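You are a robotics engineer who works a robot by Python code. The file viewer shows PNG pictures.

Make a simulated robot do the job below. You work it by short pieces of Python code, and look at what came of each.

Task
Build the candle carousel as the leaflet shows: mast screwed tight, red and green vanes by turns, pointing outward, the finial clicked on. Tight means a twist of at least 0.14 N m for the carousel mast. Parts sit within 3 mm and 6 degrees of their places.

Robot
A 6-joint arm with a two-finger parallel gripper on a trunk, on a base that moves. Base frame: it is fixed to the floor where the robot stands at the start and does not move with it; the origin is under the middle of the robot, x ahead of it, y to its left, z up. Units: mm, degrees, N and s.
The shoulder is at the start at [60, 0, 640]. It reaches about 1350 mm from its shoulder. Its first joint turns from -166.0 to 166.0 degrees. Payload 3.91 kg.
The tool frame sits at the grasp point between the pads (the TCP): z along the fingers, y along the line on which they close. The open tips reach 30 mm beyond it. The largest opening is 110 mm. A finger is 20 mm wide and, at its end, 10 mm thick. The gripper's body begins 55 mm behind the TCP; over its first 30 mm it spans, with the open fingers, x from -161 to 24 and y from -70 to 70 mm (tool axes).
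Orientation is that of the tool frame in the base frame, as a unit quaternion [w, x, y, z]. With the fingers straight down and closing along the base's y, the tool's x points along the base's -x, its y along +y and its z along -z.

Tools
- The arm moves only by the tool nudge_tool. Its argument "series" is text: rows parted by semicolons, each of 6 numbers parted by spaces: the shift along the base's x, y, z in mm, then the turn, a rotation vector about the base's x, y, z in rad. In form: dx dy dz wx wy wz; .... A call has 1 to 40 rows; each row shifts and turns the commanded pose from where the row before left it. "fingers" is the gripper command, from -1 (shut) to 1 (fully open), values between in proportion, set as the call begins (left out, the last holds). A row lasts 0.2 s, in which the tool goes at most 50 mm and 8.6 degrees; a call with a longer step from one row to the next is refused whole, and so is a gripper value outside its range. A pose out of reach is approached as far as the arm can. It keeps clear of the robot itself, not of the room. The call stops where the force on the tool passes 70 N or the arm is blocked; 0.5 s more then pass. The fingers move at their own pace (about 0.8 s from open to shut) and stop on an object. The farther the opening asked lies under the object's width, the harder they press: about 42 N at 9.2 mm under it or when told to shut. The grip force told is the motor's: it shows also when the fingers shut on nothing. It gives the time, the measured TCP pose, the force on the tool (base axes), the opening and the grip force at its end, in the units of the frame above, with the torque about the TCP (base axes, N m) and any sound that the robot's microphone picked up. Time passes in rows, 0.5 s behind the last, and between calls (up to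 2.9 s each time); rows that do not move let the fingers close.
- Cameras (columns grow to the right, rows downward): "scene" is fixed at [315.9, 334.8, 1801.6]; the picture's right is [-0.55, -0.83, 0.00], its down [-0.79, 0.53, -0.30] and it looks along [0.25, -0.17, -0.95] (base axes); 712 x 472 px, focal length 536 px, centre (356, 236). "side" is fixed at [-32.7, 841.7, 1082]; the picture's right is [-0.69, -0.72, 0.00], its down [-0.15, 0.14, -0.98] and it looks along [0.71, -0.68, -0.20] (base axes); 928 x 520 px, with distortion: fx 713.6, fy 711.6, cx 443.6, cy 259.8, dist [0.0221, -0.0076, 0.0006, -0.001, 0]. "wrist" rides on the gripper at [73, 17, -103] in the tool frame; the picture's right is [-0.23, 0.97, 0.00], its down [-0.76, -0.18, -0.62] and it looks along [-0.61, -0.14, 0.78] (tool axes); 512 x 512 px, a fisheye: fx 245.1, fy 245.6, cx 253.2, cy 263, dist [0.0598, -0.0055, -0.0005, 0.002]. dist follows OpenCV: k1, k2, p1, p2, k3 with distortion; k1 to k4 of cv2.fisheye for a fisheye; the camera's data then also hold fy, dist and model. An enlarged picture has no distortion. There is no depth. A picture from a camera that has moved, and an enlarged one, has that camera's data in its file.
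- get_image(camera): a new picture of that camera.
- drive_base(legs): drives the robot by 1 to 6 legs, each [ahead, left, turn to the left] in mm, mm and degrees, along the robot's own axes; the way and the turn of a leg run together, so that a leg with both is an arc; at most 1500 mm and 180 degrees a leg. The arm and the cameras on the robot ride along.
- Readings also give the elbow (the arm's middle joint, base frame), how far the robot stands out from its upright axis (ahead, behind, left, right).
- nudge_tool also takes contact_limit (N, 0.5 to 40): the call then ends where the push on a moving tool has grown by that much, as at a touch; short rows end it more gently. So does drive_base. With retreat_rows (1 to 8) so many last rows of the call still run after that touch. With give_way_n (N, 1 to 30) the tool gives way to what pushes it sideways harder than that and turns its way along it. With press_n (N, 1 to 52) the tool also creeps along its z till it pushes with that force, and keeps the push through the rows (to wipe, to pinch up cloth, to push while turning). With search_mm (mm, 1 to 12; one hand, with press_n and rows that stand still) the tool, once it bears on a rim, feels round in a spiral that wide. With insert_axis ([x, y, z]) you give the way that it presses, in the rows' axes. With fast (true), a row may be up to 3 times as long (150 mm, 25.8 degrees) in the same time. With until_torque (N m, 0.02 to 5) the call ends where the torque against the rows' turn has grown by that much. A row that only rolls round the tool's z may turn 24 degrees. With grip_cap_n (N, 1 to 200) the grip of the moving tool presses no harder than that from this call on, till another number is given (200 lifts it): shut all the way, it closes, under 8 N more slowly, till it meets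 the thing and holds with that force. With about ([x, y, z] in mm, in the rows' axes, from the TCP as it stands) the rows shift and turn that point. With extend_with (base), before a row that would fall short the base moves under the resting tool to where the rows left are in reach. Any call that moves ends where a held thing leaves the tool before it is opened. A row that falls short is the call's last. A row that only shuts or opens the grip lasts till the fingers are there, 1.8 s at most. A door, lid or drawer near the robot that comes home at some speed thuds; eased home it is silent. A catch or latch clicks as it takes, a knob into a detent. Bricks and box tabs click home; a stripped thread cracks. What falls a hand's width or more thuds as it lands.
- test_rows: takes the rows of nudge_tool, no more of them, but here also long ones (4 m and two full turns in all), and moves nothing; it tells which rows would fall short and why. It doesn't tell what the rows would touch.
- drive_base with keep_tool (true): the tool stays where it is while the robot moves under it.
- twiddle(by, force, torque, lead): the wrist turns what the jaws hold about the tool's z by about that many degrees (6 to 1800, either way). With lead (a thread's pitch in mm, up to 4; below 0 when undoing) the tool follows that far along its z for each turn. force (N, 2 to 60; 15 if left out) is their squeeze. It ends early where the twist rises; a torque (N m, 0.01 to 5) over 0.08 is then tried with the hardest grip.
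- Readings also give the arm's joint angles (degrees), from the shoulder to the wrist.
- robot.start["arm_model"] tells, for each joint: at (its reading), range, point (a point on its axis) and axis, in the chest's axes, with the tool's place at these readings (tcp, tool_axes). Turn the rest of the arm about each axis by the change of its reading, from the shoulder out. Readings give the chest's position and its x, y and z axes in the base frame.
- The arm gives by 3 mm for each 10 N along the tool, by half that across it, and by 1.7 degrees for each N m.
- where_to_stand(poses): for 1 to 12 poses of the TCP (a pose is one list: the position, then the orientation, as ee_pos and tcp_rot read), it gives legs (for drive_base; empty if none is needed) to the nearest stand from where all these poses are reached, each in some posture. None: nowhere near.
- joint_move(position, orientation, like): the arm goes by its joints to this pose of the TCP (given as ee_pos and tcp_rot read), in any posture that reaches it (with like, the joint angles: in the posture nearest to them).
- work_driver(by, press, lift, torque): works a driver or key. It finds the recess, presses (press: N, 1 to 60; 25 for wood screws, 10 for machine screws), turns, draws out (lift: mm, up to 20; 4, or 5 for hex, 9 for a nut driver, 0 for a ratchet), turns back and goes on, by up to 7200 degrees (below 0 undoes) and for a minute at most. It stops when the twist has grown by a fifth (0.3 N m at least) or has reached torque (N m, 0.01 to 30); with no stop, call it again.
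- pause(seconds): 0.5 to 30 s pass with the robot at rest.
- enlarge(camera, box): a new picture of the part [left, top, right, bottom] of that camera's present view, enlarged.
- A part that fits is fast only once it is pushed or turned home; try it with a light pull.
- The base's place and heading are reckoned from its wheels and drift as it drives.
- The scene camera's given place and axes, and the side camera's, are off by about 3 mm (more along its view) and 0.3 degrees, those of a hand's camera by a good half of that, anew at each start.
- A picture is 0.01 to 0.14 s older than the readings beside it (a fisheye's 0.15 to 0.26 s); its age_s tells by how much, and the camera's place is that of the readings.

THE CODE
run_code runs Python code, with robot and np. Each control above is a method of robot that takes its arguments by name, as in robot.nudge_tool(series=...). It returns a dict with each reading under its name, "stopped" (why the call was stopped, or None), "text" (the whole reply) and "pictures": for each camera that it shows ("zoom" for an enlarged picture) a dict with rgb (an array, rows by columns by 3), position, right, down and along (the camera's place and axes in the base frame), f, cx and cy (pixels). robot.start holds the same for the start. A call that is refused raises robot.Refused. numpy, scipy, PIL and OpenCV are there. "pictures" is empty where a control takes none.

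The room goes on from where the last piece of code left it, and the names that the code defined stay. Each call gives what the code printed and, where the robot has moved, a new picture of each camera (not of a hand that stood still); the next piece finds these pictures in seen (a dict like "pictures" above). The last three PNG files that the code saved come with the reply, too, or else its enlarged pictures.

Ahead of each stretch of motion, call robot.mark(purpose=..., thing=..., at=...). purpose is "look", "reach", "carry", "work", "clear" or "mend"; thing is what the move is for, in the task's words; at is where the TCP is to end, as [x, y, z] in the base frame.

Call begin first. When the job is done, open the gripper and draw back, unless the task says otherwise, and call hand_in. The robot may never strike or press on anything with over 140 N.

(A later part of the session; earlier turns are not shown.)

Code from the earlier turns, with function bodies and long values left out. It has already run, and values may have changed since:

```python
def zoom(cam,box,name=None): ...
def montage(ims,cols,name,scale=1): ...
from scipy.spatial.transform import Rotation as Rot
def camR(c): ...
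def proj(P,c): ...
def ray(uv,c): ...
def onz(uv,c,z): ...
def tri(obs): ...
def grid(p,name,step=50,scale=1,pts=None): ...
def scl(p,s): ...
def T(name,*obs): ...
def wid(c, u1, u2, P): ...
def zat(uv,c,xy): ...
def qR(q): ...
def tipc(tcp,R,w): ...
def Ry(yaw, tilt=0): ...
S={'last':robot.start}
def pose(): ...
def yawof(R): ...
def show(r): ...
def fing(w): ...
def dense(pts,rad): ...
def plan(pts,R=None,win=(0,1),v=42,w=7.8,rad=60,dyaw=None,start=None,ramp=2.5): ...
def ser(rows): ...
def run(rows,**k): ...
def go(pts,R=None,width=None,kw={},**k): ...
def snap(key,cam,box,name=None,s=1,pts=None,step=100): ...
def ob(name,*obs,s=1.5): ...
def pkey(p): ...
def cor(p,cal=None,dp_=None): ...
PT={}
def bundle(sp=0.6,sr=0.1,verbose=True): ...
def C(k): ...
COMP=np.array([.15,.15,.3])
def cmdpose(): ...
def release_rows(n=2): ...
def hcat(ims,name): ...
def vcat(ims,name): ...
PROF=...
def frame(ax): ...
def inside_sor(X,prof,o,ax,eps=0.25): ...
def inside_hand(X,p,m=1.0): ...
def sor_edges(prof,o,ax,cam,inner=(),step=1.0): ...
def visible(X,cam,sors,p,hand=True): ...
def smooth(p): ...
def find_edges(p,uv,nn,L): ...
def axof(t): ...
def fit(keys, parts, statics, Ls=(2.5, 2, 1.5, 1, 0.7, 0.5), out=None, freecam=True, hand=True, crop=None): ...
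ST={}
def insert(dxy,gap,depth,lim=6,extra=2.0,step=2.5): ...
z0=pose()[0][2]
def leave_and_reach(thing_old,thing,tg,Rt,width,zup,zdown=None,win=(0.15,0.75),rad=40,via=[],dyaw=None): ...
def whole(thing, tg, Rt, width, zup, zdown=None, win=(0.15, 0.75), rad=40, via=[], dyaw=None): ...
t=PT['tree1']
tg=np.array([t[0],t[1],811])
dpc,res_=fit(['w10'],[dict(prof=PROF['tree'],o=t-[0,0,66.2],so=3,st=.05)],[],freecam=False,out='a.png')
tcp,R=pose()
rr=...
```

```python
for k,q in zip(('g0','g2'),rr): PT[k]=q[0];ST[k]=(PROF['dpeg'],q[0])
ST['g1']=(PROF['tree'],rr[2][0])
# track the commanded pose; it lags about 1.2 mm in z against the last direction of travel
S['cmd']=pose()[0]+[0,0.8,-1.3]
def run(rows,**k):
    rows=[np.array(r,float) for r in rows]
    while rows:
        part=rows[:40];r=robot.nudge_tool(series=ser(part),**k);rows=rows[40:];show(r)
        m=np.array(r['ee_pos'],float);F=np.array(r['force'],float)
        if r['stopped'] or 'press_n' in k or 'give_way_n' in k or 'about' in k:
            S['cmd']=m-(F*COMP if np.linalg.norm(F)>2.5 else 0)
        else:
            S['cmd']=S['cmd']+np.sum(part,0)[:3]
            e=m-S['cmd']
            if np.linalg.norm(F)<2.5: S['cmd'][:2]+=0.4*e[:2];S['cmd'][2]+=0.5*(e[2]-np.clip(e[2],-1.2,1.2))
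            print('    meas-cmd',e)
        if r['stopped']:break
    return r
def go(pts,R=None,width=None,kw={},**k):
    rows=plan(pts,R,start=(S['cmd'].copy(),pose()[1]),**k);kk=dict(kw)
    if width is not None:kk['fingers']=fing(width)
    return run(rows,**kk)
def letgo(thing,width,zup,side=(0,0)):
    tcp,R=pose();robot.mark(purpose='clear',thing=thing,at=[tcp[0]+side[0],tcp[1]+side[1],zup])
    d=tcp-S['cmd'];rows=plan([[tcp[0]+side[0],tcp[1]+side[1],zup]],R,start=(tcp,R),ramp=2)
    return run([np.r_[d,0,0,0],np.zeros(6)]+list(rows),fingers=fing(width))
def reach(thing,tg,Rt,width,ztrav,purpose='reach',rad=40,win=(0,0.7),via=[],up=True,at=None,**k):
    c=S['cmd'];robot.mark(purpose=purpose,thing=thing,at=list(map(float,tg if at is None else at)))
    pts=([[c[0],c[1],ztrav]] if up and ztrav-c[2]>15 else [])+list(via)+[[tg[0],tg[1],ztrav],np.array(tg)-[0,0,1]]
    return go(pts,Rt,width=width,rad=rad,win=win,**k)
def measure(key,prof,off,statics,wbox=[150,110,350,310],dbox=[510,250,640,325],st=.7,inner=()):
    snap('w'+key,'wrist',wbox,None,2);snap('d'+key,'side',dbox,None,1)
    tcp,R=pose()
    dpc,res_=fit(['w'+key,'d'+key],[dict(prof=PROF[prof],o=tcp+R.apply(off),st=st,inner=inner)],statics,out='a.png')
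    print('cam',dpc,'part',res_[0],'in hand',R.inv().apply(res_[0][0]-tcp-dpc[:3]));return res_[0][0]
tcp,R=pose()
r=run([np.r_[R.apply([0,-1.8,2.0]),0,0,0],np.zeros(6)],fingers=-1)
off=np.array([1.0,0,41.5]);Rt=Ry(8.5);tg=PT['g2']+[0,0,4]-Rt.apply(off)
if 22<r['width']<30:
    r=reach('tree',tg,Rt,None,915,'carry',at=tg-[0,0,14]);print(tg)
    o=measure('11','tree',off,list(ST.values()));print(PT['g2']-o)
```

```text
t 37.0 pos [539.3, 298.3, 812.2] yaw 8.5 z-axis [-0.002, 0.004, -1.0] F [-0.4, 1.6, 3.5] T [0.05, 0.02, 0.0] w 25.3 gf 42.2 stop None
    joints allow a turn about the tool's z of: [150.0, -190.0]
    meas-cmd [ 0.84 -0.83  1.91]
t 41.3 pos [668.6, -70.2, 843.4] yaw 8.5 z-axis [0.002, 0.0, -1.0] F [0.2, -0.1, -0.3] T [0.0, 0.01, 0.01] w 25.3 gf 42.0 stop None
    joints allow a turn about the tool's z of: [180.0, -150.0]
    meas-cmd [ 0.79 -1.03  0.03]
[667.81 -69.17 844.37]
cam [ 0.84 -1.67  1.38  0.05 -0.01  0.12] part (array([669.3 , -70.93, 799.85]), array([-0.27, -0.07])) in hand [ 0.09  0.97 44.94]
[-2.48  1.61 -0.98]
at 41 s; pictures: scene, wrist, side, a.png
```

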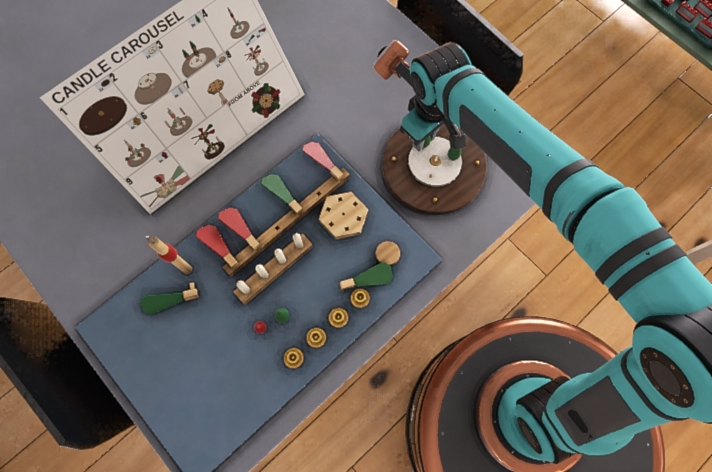

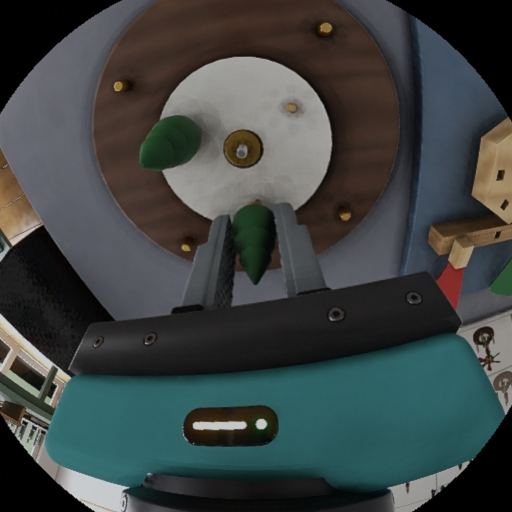

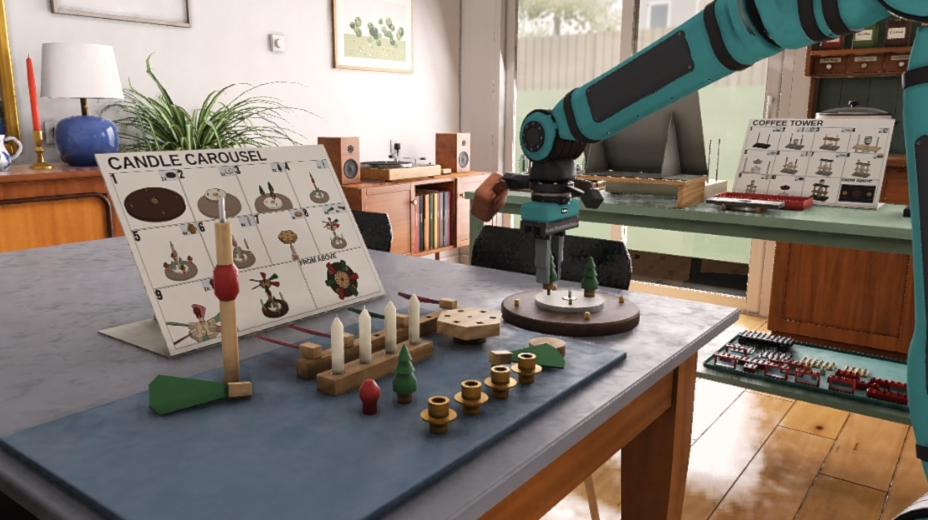

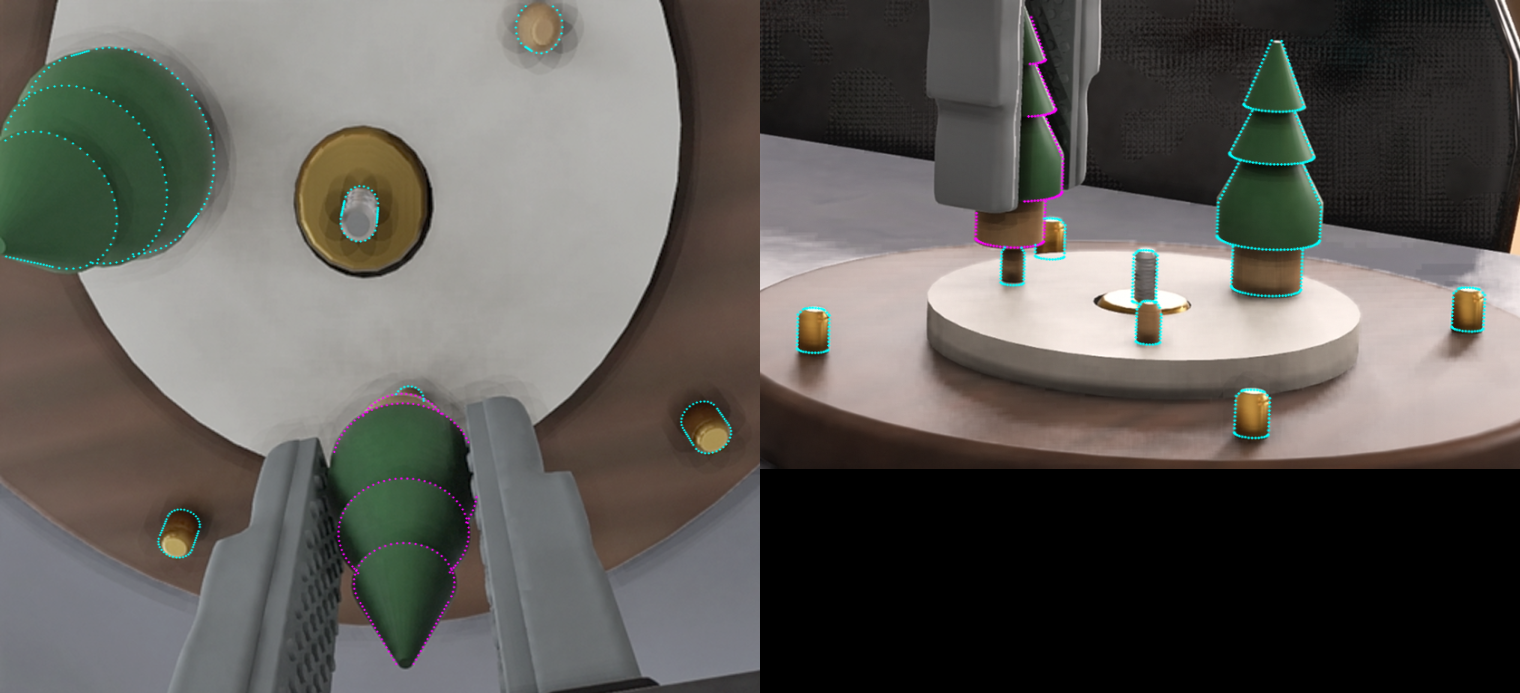

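```python
def seat(d,gap,depth,thing,force=15,lim=6,tol=2.0):
    z0=pose()[0][2]
    r=insert(d,gap,depth,lim);sank=z0-pose()[0][2];print('sank',sank,'of',gap+depth)
    if sank>gap+depth-tol-2:
        robot.mark(purpose='work',thing=thing,at=(pose()[0]-[0,0,.5]).tolist())
        r=run([np.zeros(6)]*3,press_n=force);print('sank',z0-pose()[0][2]);return True
    return False
ok=seat([-2.4,1.5],1,10,'tree')
q=snap('d12','side',[510,250,640,325],'b.png',1)
```

```text
t 43.0 pos [665.3, -68.1, 832.3] yaw 8.4 z-axis [0.002, 0.0, -1.0] F [0.0, -1.4, 5.2] T [-0.02, 0.01, 0.01] w 25.3 gf 42.3 stop None
    joints allow a turn about the tool's z of: [180.0, -150.0]
    meas-cmd [-0.43 -0.02  1.93]
sank 11.100000000000023 of 11
t 43.8 pos [665.3, -68.1, 832.2] yaw 8.5 z-axis [0.002, 0.0, -1.0] F [-0.5, -1.6, 15.4] T [-0.01, 0.09, -0.01] w 25.3 gf 41.7 stop None
    mean force: [-0.27, -1.48, 11.22] | joints allow a turn about the tool's z of: [180.0, -150.0]
sank 11.199999999999932
at 44 s; pictures: scene, wrist, side, b.png
```

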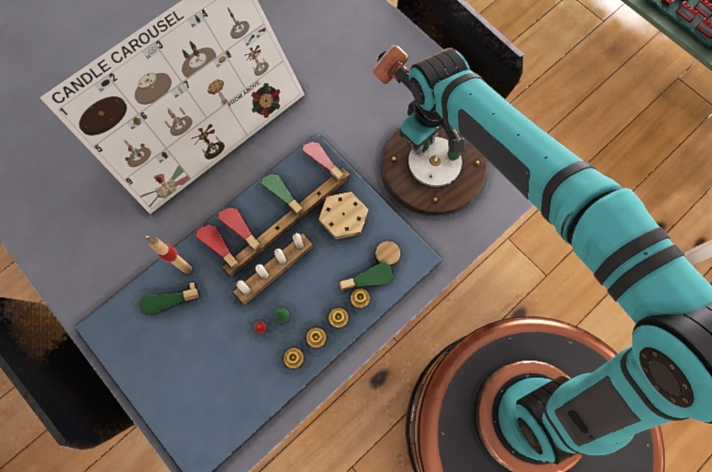

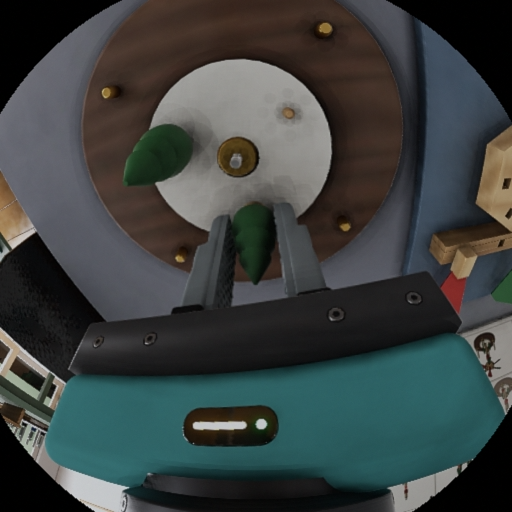

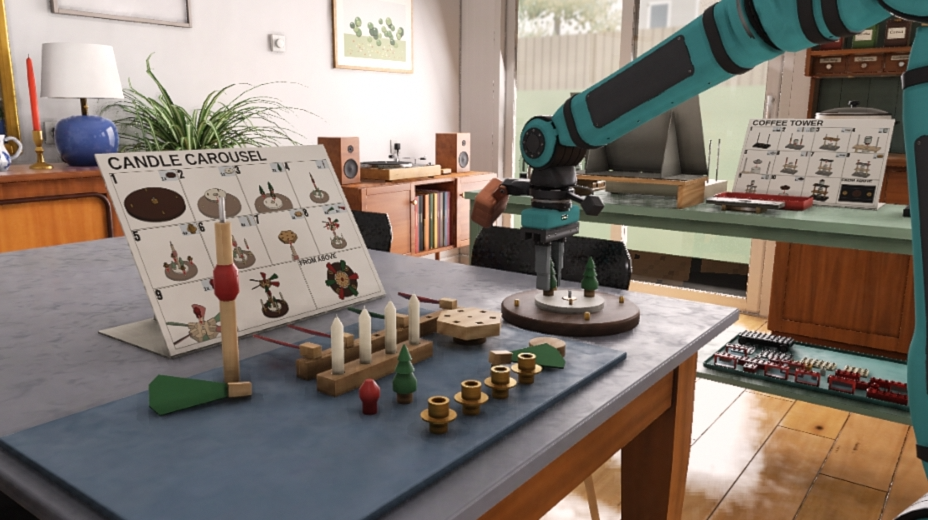

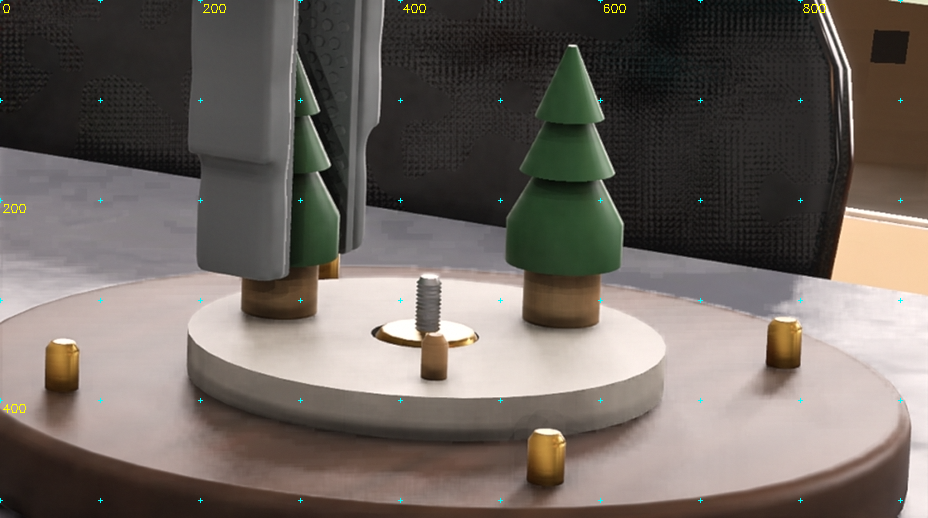

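```python
r=letgo('tree',38,896)
t=PT['tree0'];tg=np.array([t[0]+.3,t[1]-1,810.5])
r=reach('tree',tg,Ry(8.5),38,900,up=False)
def inhand(key,prof,o,box=[150,110,350,310],out='b.png',inner=()):
    snap(key,'wrist',box,None,2)
    dpc,res_=fit([key],[dict(prof=PROF[prof],o=np.array(o,float),so=3,st=.05,inner=inner)],[],freecam=False,out=out)
    tcp,R=pose();off=R.inv().apply(res_[0][0]-tcp);print('part',res_[0][0],'in tool',off);return off
off=inhand('w13','tree',t-[0,0,66.2])
q=snap('s13','scene',[375,120,495,200],None,1.5);q2=snap('d13','side',[510,250,640,325],None,1)
dpc,rr=fit(['s13','d13'],[dict(prof=PROF['dpeg'],o=PT['g0'],so=1,st=.01)]+[dict(prof=PROF['tree'],o=PT[k]-[0,0,10],so=1,st=1) for k in('g1','g2')],[ST[k] for k in ('b0','b1','b2','b3','stud')],freecam=False,out='c.png');print(rr)
```

```text
t 45.3 pos [666.2, -68.6, 893.9] yaw 8.5 z-axis [0.002, 0.0, -1.0] F [0.3, -0.1, 0.7] T [0.01, 0.0, 0.0] w 38.1 gf 0.0 stop None
    joints allow a turn about the tool's z of: [180.0, -150.0]
    meas-cmd [ 0.9 -0.5 -2.1]
t 49.5 pos [531.8, 357.1, 808.7] yaw 8.5 z-axis [0.0, 0.0, -1.0] F [0.6, -0.3, 0.2] T [-0.01, 0.02, -0.02] w 38.1 gf 0.1 stop None
    joints allow a turn about the tool's z of: [140.0, -200.0]
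    meas-cmd [ 1.94 -0.89 -0.8 ]
part [529.68 358.85 770.56] in tool [ 1.84  2.04 38.14]
[(array([604.63, -45.14, 799.56]), array([-0.,  0.])), (array([ 615.42, -109.54,  790.01]), array([-0.48,  0.25])), (array([666.41, -67.72, 790.1 ]), array([-0.48, -0.08]))]
at 49 s; pictures: scene, wrist, side, b.png, c.png
```

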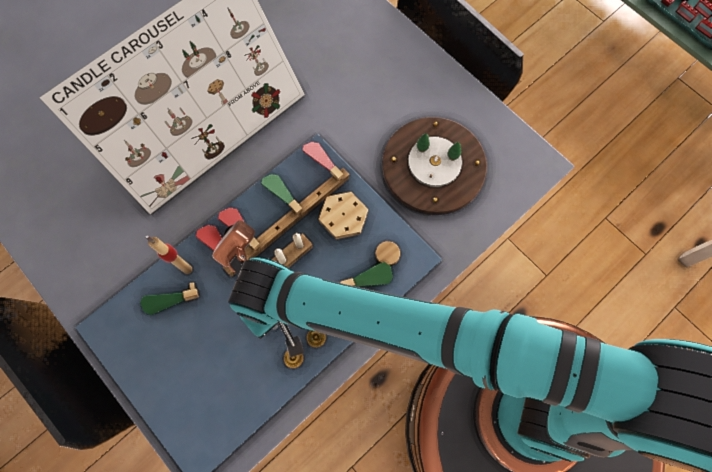

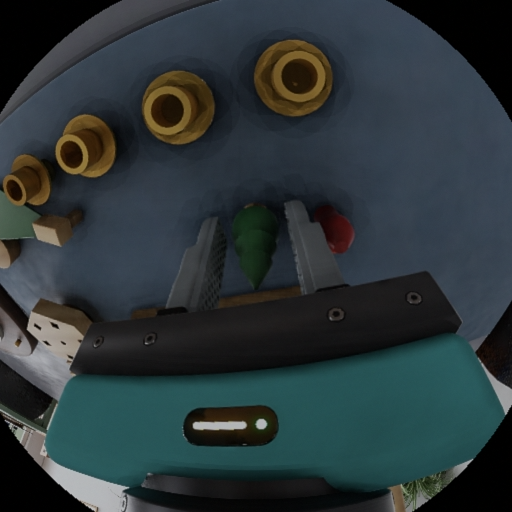

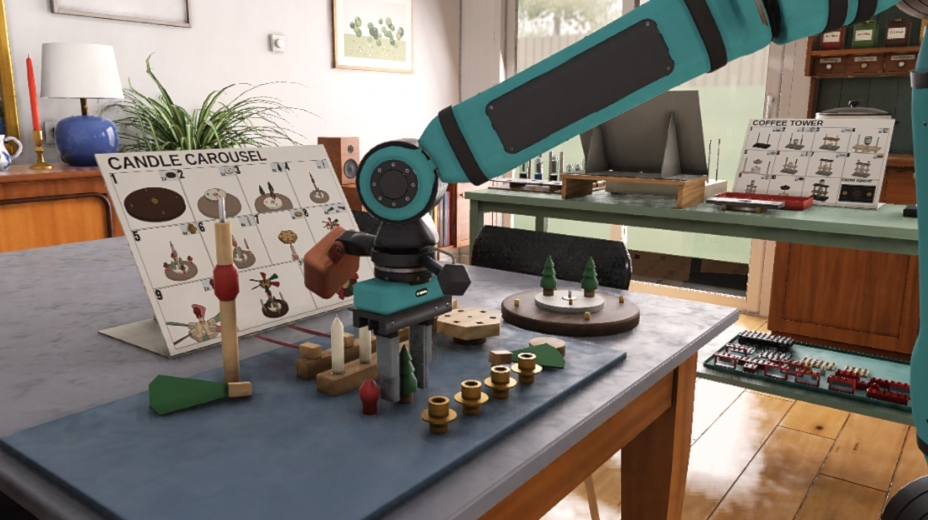

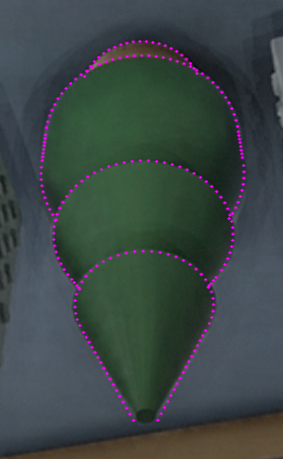

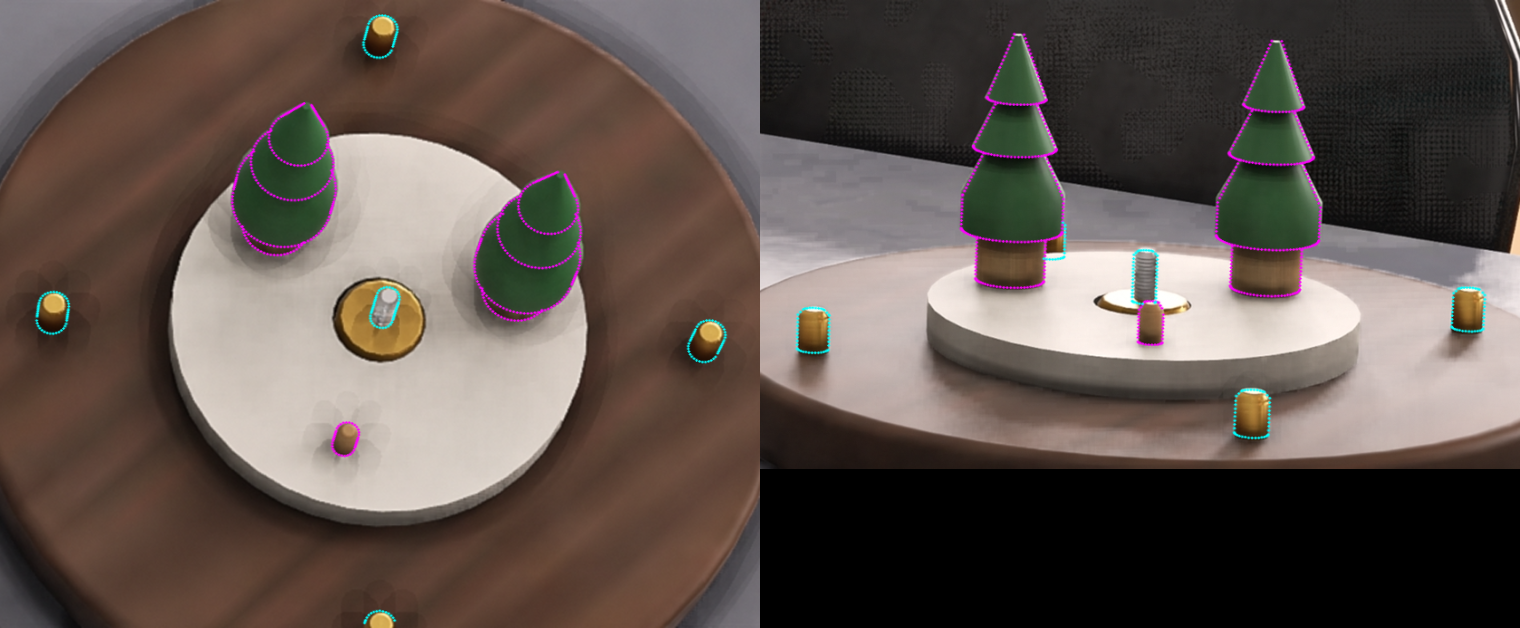

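```python
PT['g0']=rr[0][0];ST['g0']=(PROF['dpeg'],PT['g0']);ST['g1']=(PROF['tree'],rr[1][0]);ST['g2']=(PROF['tree'],rr[2][0])
def grip(off,**k):
    tcp,R=pose();return run([np.r_[R.apply([0,.8*off[1],0]),0,0,0],np.zeros(6)],fingers=-1,**k)
r=grip(off);off=np.array([off[0],0,off[2]+1.5])
Rt=Ry(8.5);tg=PT['g0']+[0,0,6]-Rt.apply(off)
if 22<r['width']<30:
    r=reach('tree',tg,Rt,None,895,'carry',at=tg-[0,0,16]);print(tg)
    o=measure('14','tree',off,list(ST.values()));print(PT['g0']-o)
```

```text
t 50.4 pos [529.3, 358.5, 808.8] yaw 8.5 z-axis [0.0, -0.002, -1.0] F [0.0, 0.1, -0.8] T [0.02, 0.0, 0.0] w 25.4 gf 42.0 stop None
    joints allow a turn about the tool's z of: [140.0, -200.0]
    meas-cmd [-1.1  -0.75 -0.7 ]
t 54.6 pos [606.5, -45.2, 842.8] yaw 8.5 z-axis [0.0, 0.0, -1.0] F [-0.9, -0.3, -0.7] T [0.02, 0.01, 0.01] w 25.4 gf 41.6 stop None
    joints allow a turn about the tool's z of: [180.0, -160.0]
    meas-cmd [ 0.05 -0.33 -1.39]
[606.45 -44.87 845.19]
cam [ 0.65  0.58  0.54 -0.29  0.02  0.  ] part (array([606.72, -44.55, 804.78]), array([-0.17,  0.45])) in hand [ 0.41  0.13 38.56]
[-2.09 -0.59 -5.22]
at 55 s; pictures: scene, wrist, side, a.png
```

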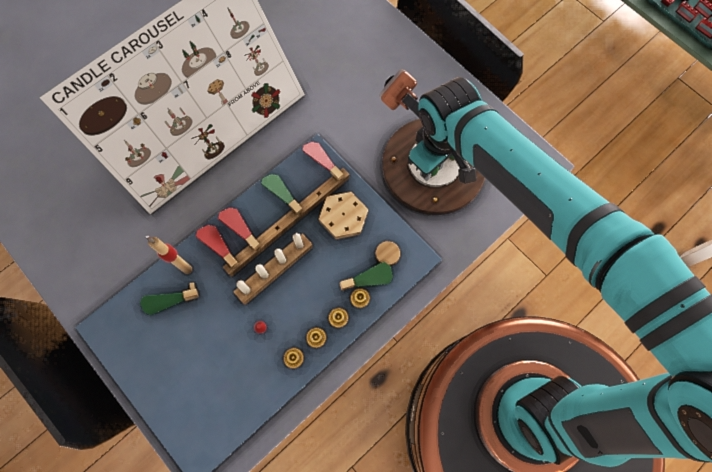

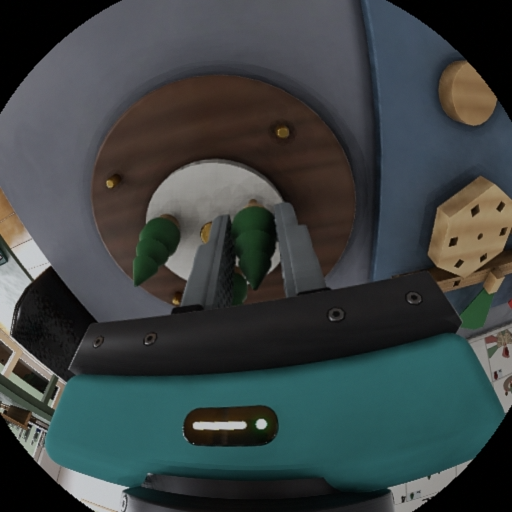

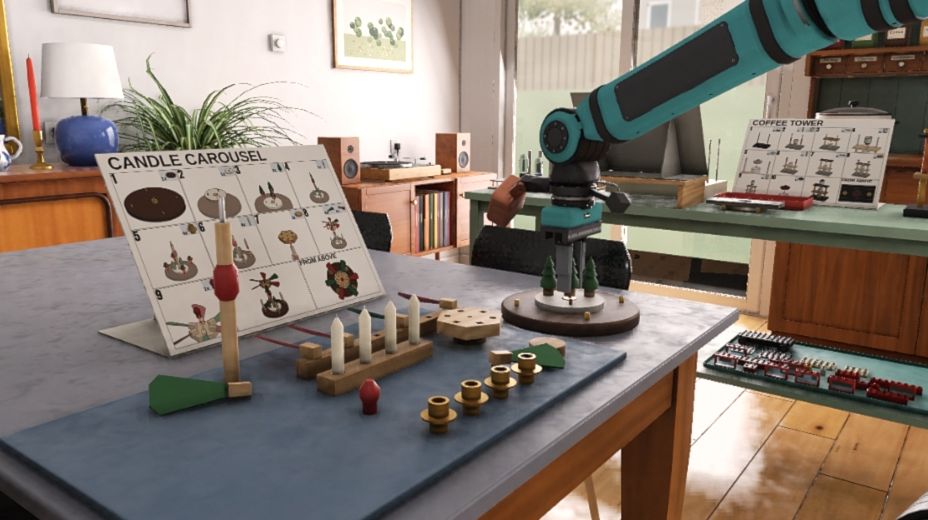

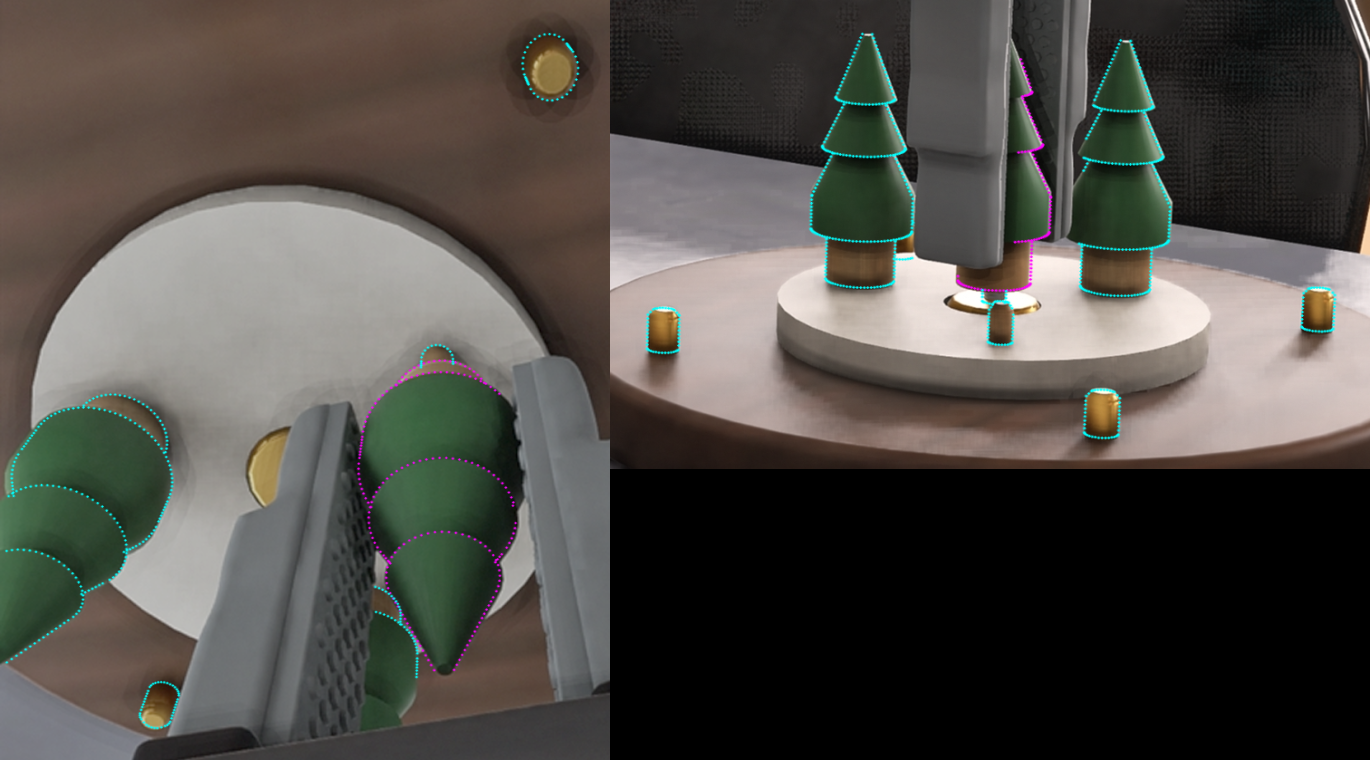

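```python
ok=seat([-2.0,-0.6],5.2,10,'tree')
q=snap('d15','side',[510,250,640,325],'b.png',1)
m=PT['mastsh'];c=C('d_mast')
print([zat(uv,c,m)[2].round(1) for uv in [(448,70),(453,171),(463,332),(465,358),(470,450),(472,476)]],wid(c,(421,175),(486,175),m),wid(c,(416,365),(516,365),m),wid(c,(440,120),(461,120),m))
print(zat((579,218),C('d_v1'),m))
```

```text
t 57.0 pos [604.9, -44.5, 829.5] yaw 8.5 z-axis [0.0, -0.002, -1.0] F [0.7, -1.3, 0.5] T [-0.02, -0.03, 0.02] w 25.4 gf 42.0 stop stopped in row 8: the force on the tool changed by as much as was asked; the commanded pose now lies on the row's line, as far along as the tool got
    joints allow a turn about the tool's z of: [180.0, -160.0] | stopped in row 8: the force on the tool changed by as much as was asked; the commanded pose now lies on the row's line, as far along as the tool got
sank 13.299999999999955 of 15.2
t 57.8 pos [604.9, -44.6, 829.5] yaw 8.5 z-axis [0.0, -0.002, -1.0] F [-1.1, -0.1, 15.3] T [0.02, 0.01, 0.02] w 25.4 gf 42.3 stop None
    mean force: [-0.58, 0.97, 10.14] | joints allow a turn about the tool's z of: [180.0, -160.0]
sank 13.299999999999955
[np.float64(988.8), np.float64(960.0), np.float64(913.2), np.float64(905.5), np.float64(878.2), np.float64(870.4)] 18.48227066229617 28.43426255737872 5.9711951370495315
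[715.39 468.2  770.57]
at 58 s; pictures: scene, wrist, side, b.png
```

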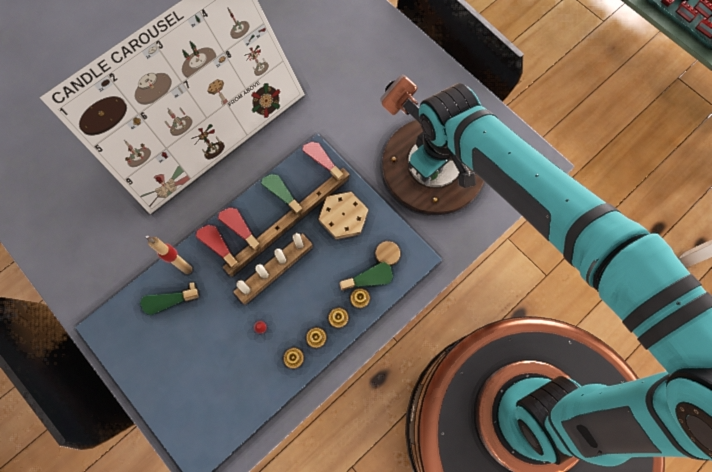

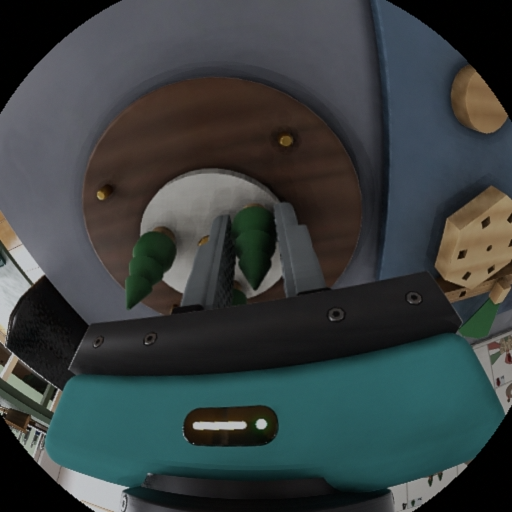

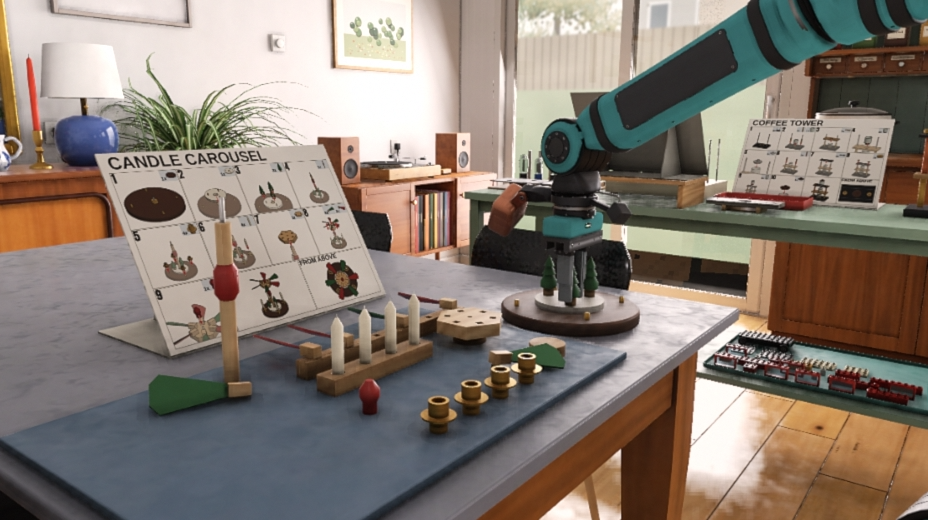

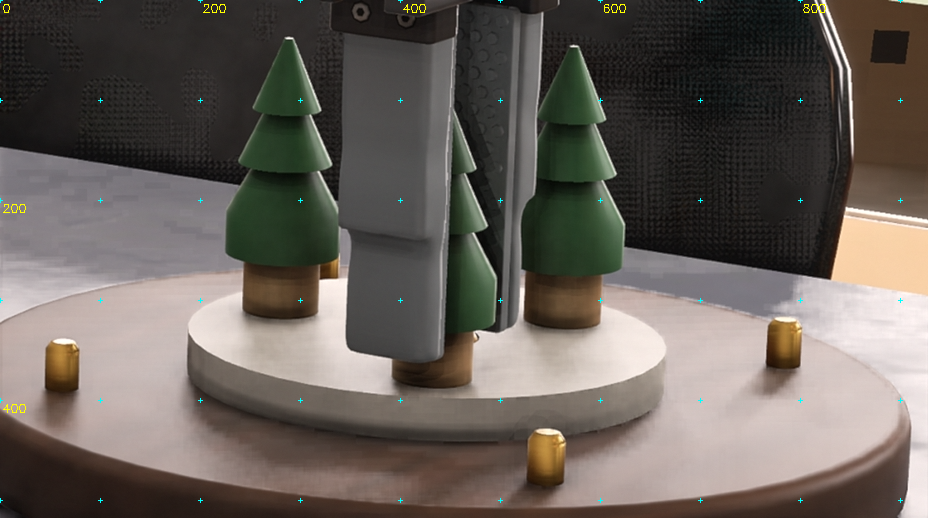

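```python
PROF['mast']=[(9.2,0),(9.2,100),(14,107.5),(14,135),(9.2,142.8),(9.2,189.5),(3,189.5),(3,217.3),(2.1,218.3)]
r=letgo('tree',42,893)
m=np.array([715.0,468.4,770.5]);tg=np.array([m[0]-.5,m[1],947])
r=reach('mast',tg,Ry(8.5),None,1045,up=False,via=[[615,0,985],[690,340,1045]],rad=50)
snap('w16','wrist',[150,130,350,330],None,2);snap('d16','side',[130,180,330,410],None,1)
dpc,res_=fit(['w16','d16'],[dict(prof=PROF['mast'],o=m,so=1,st=.2)],[],out='a.png')
tcp,R=pose();o=res_[0][0]+axof(res_[0][1])*165;print(dpc,res_,R.inv().apply(o-tcp-dpc[:3]))
q=snap('s16','scene',[375,120,495,200],None,1.5);q2=snap('d16b','side',[510,250,640,325],None,1)
dpc2,rr=fit(['s16','d16b'],[dict(prof=PROF['tree'],o=PT[k]-[0,0,10],so=1,st=1) for k in('g0','g1','g2')],[ST[k] for k in ('b0','b1','b2','b3','stud')],freecam=False,out='c.png');print(rr)
```

```text
t 59.4 pos [602.1, -46.0, 890.1] yaw 8.5 z-axis [0.0, 0.0, -1.0] F [0.2, 0.2, 0.5] T [0.03, 0.01, 0.01] w 42.6 gf 0.1 stop None
    joints allow a turn about the tool's z of: [180.0, -150.0]
    meas-cmd [-2.8 -1.4 -2.9]
t 64.4 pos [716.9, 467.5, 944.4] yaw 8.5 z-axis [0.0, -0.002, -1.0] F [-0.6, -0.6, 0.7] T [-0.01, 0.01, -0.03] w 42.6 gf 0.1 stop None
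    joints allow a turn about the tool's z of: [140.0, -200.0]
    meas-cmd [ 2.4 -0.9 -1.6]
[ 5.32 -4.02  0.64  0.2  -0.01 -0.  ] [(array([722.42, 464.64, 769.54]), array([ 0.34, -0.29]))] [-1.21  0.17 10.51]
[(array([604.59, -44.32, 790.08]), array([-0.31,  0.2 ])), (array([ 614.89, -109.3 ,  789.96]), array([-0.5 ,  0.05])), (array([666.36, -68.18, 790.07]), array([-0.49, -0.03]))]
at 64 s; pictures: scene, wrist, side, a.png, c.png
```

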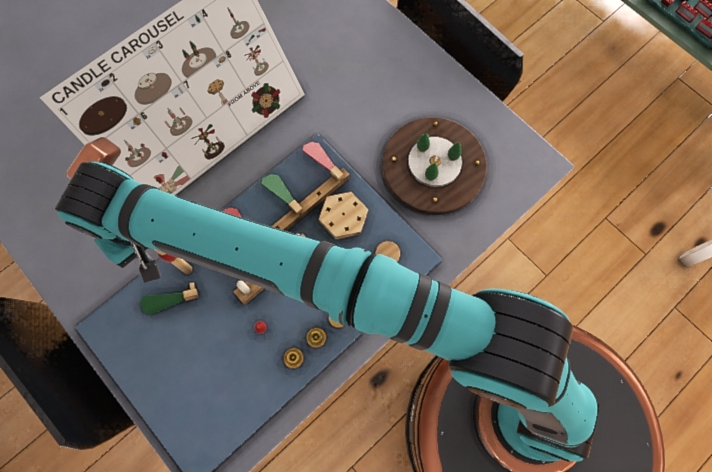

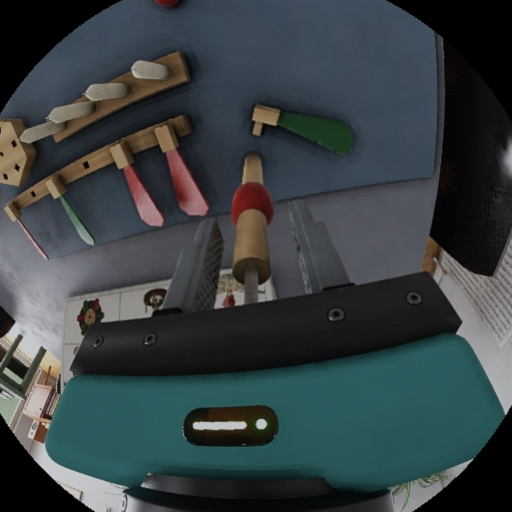

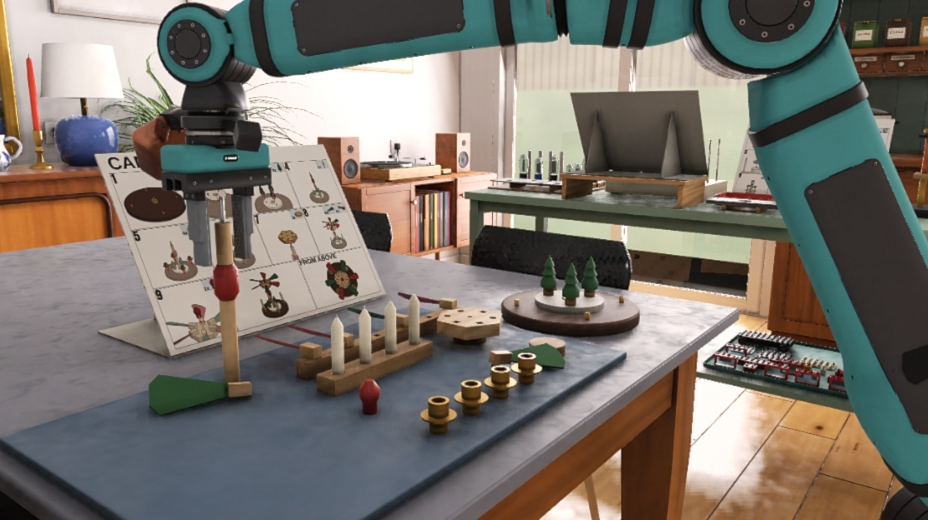

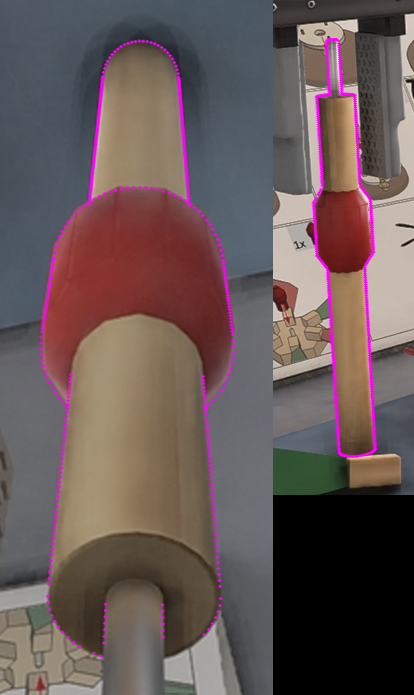

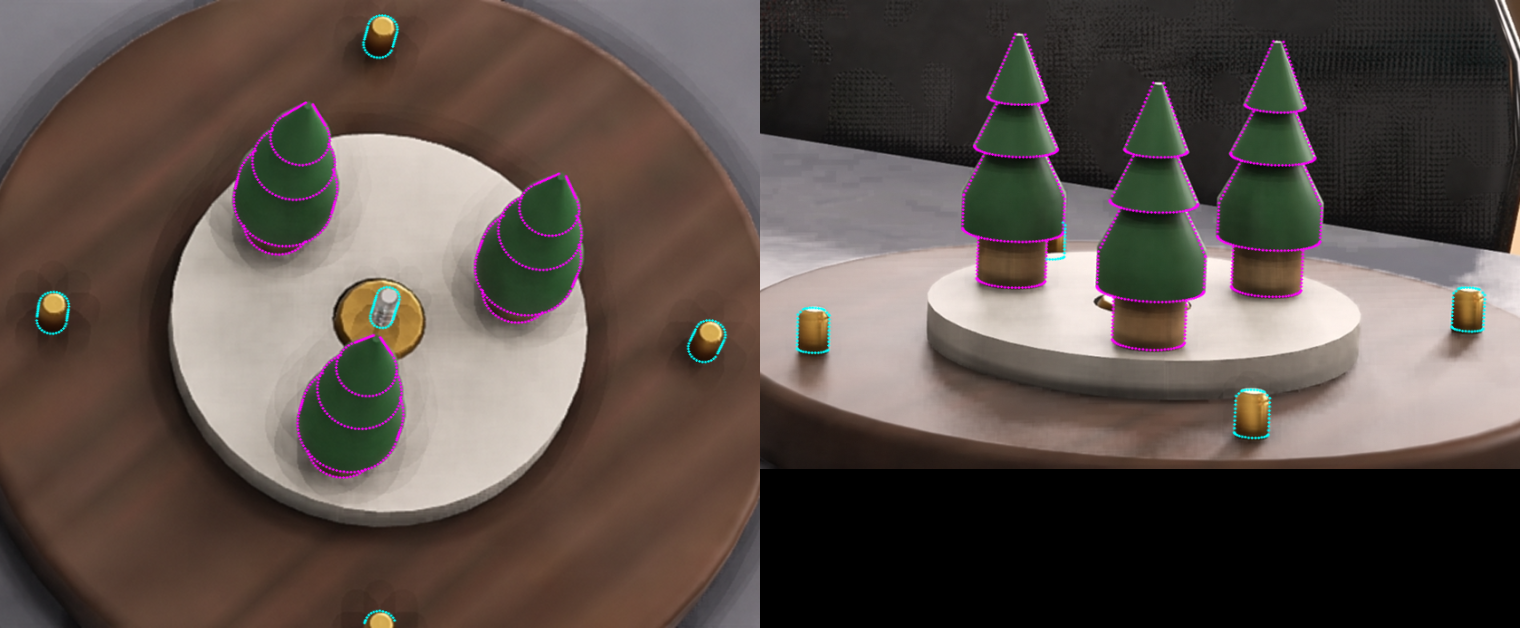

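```python
for k,q in zip(('g0','g1','g2'),rr): ST[k]=(PROF['tree'],q[0])
dpc,res_=fit(['w16','d16','s_v1'],[dict(prof=PROF['mast'],o=m,so=1,st=.2)],[],out='a.png')
tcp,R=pose();Rt_=Rot.from_rotvec(np.radians(dpc[3:]))*R
print(dpc,res_)
for h in(0,145,165,189.5): print(h,Rt_.inv().apply(res_[0][0]+axof(res_[0][1])*h-tcp-dpc[:3]))
snap('w16b','wrist',[230,60,380,210],'b.png',2)
snap('w16c','wrist',[60,60,260,260],'c.png',2)
```

```text
[-3.06  0.2   1.81 -0.03 -0.52  0.  ] [(array([715.57, 468.17, 770.93]), array([-0.2 , -0.06]))]
0 [ -0.25   0.87 175.29]
145 [-0.99  0.26 30.29]
165 [-1.09  0.18 10.29]
189.5 [ -1.21   0.08 -14.21]
at 64 s; pictures: a.png, b.png, c.png
```

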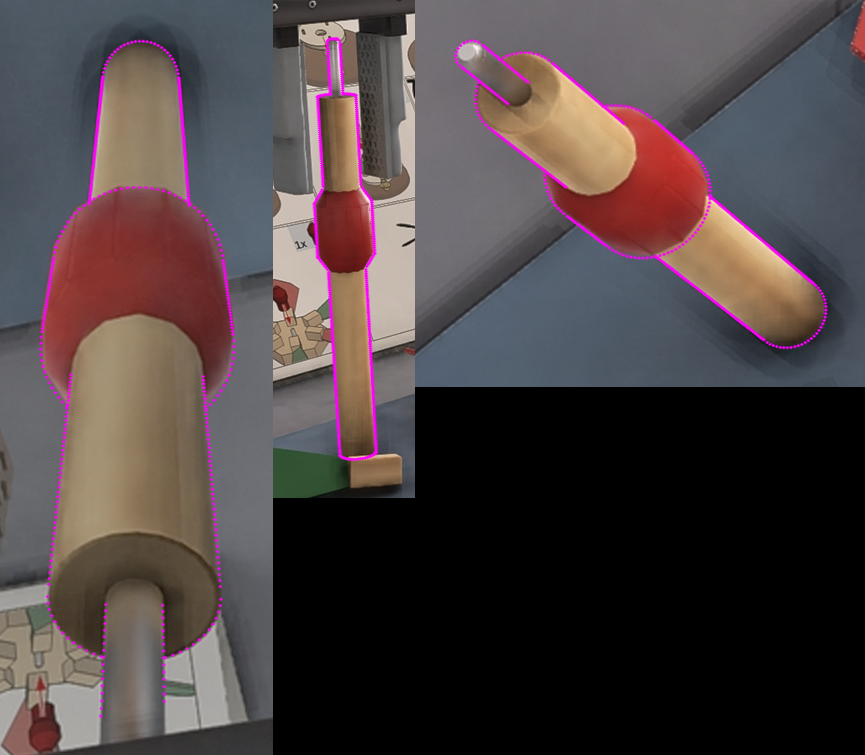

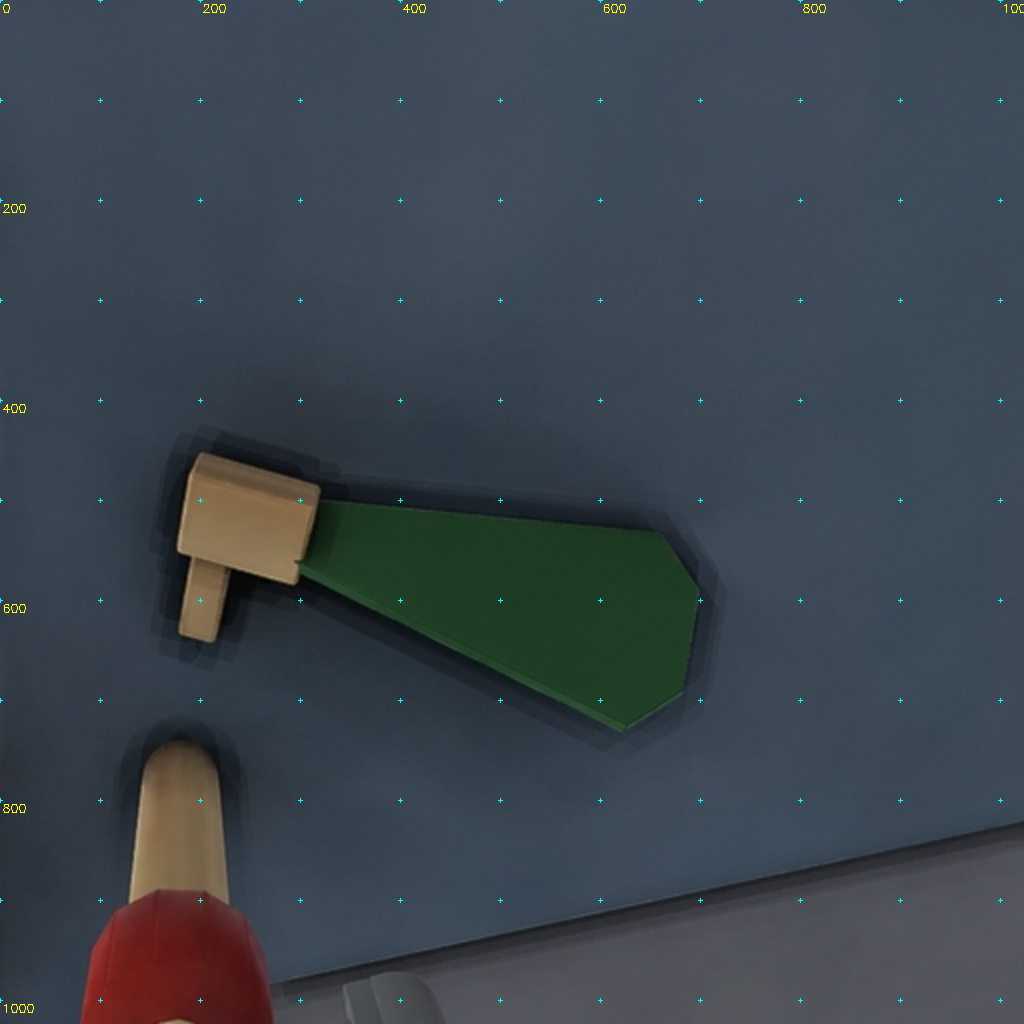

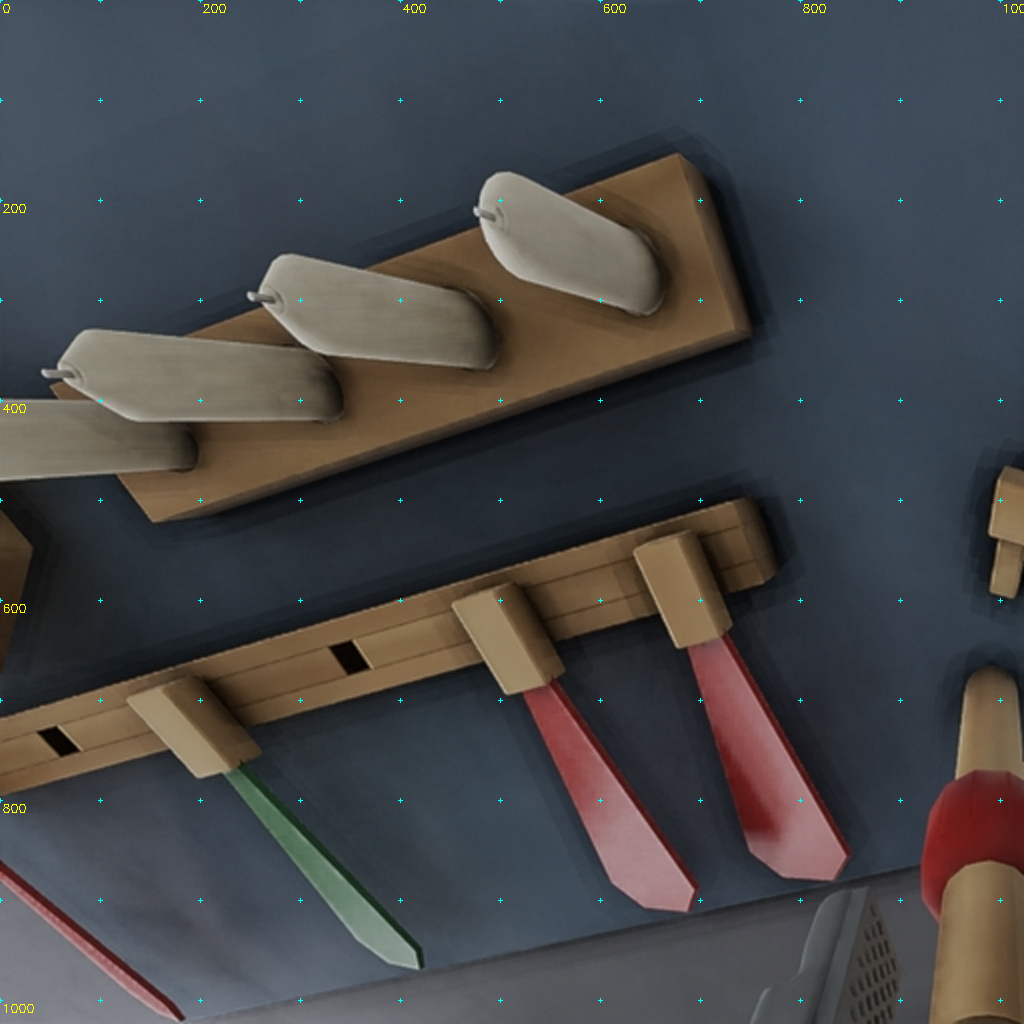

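```python
S['dp16']=dpc
r=run([[1.0,.3,1.5,0,0,0]])
r=run([np.zeros(6)],fingers=-1)
off=np.array([0,0,176.5]);Rt=Ry(8.5);tg=PT['b4']+[0,0,7]-Rt.apply(off)
if 15<r['width']<21:
    r=reach('mast',tg,Rt,None,1068,'carry',at=tg-[0,0,9],rad=45);print(tg)
    snap('w17','wrist',[165,90,345,290],None,2);snap('d17','side',[490,170,650,335],None,1);snap('s17','scene',[385,100,485,200],None,1.5)
    tcp,R=pose()
    dpc,res_=fit(['w17','d17','s17'],[dict(prof=PROF['mast'],o=tcp+R.apply(off),so=2,st=.5)],list(ST.values()),out='a.png')
    Rt_=Rot.from_rotvec(np.radians(dpc[3:]))*R;print(dpc,res_,PT['b4']-res_[0][0])
    for h in(0,165): print(h,Rt_.inv().apply(res_[0][0]+axof(res_[0][1])*h-tcp-dpc[:3]))
```

```text
t 65.0 pos [716.0, 469.2, 947.2] yaw 8.5 z-axis [0.0, -0.002, -1.0] F [-0.4, -0.7, -0.4] T [0.01, -0.01, 0.02] w 42.6 gf 0.1 stop None
    joints allow a turn about the tool's z of: [140.0, -200.0]
    meas-cmd [-0.46  0.86 -0.1 ]
t 65.8 pos [717.5, 468.0, 947.8] yaw 8.5 z-axis [0.0, -0.002, -1.0] F [0.1, -0.3, 0.3] T [-0.01, 0.03, 0.01] w 16.6 gf 41.8 stop None
    mean force: [-0.13, -0.05, 0.28] | joints allow a turn about the tool's z of: [140.0, -200.0]
    meas-cmd [ 1.22 -0.68  0.5 ]
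t 71.0 pos [629.0, -74.1, 985.7] yaw 8.5 z-axis [-0.0, 0.004, -1.0] F [0.1, 0.3, -0.8] T [-0.01, -0.04, 0.01] w 16.6 gf 41.9 stop None
    joints allow a turn about the tool's z of: [180.0, -150.0]
    meas-cmd [0.3  1.04 0.2 ]
[628.7  -75.14 986.5 ]
[-0.65 -0.66  0.81 -0.   -0.33 -0.01] [(array([628.07, -75.19, 807.42]), array([-0.23, -0.11]))] [ 0.63  0.05 -4.42]
0 [  1.42  -0.94 179.08]
165 [ 1.12 -0.64 14.08]
at 71 s; pictures: scene, wrist, side, a.png
```

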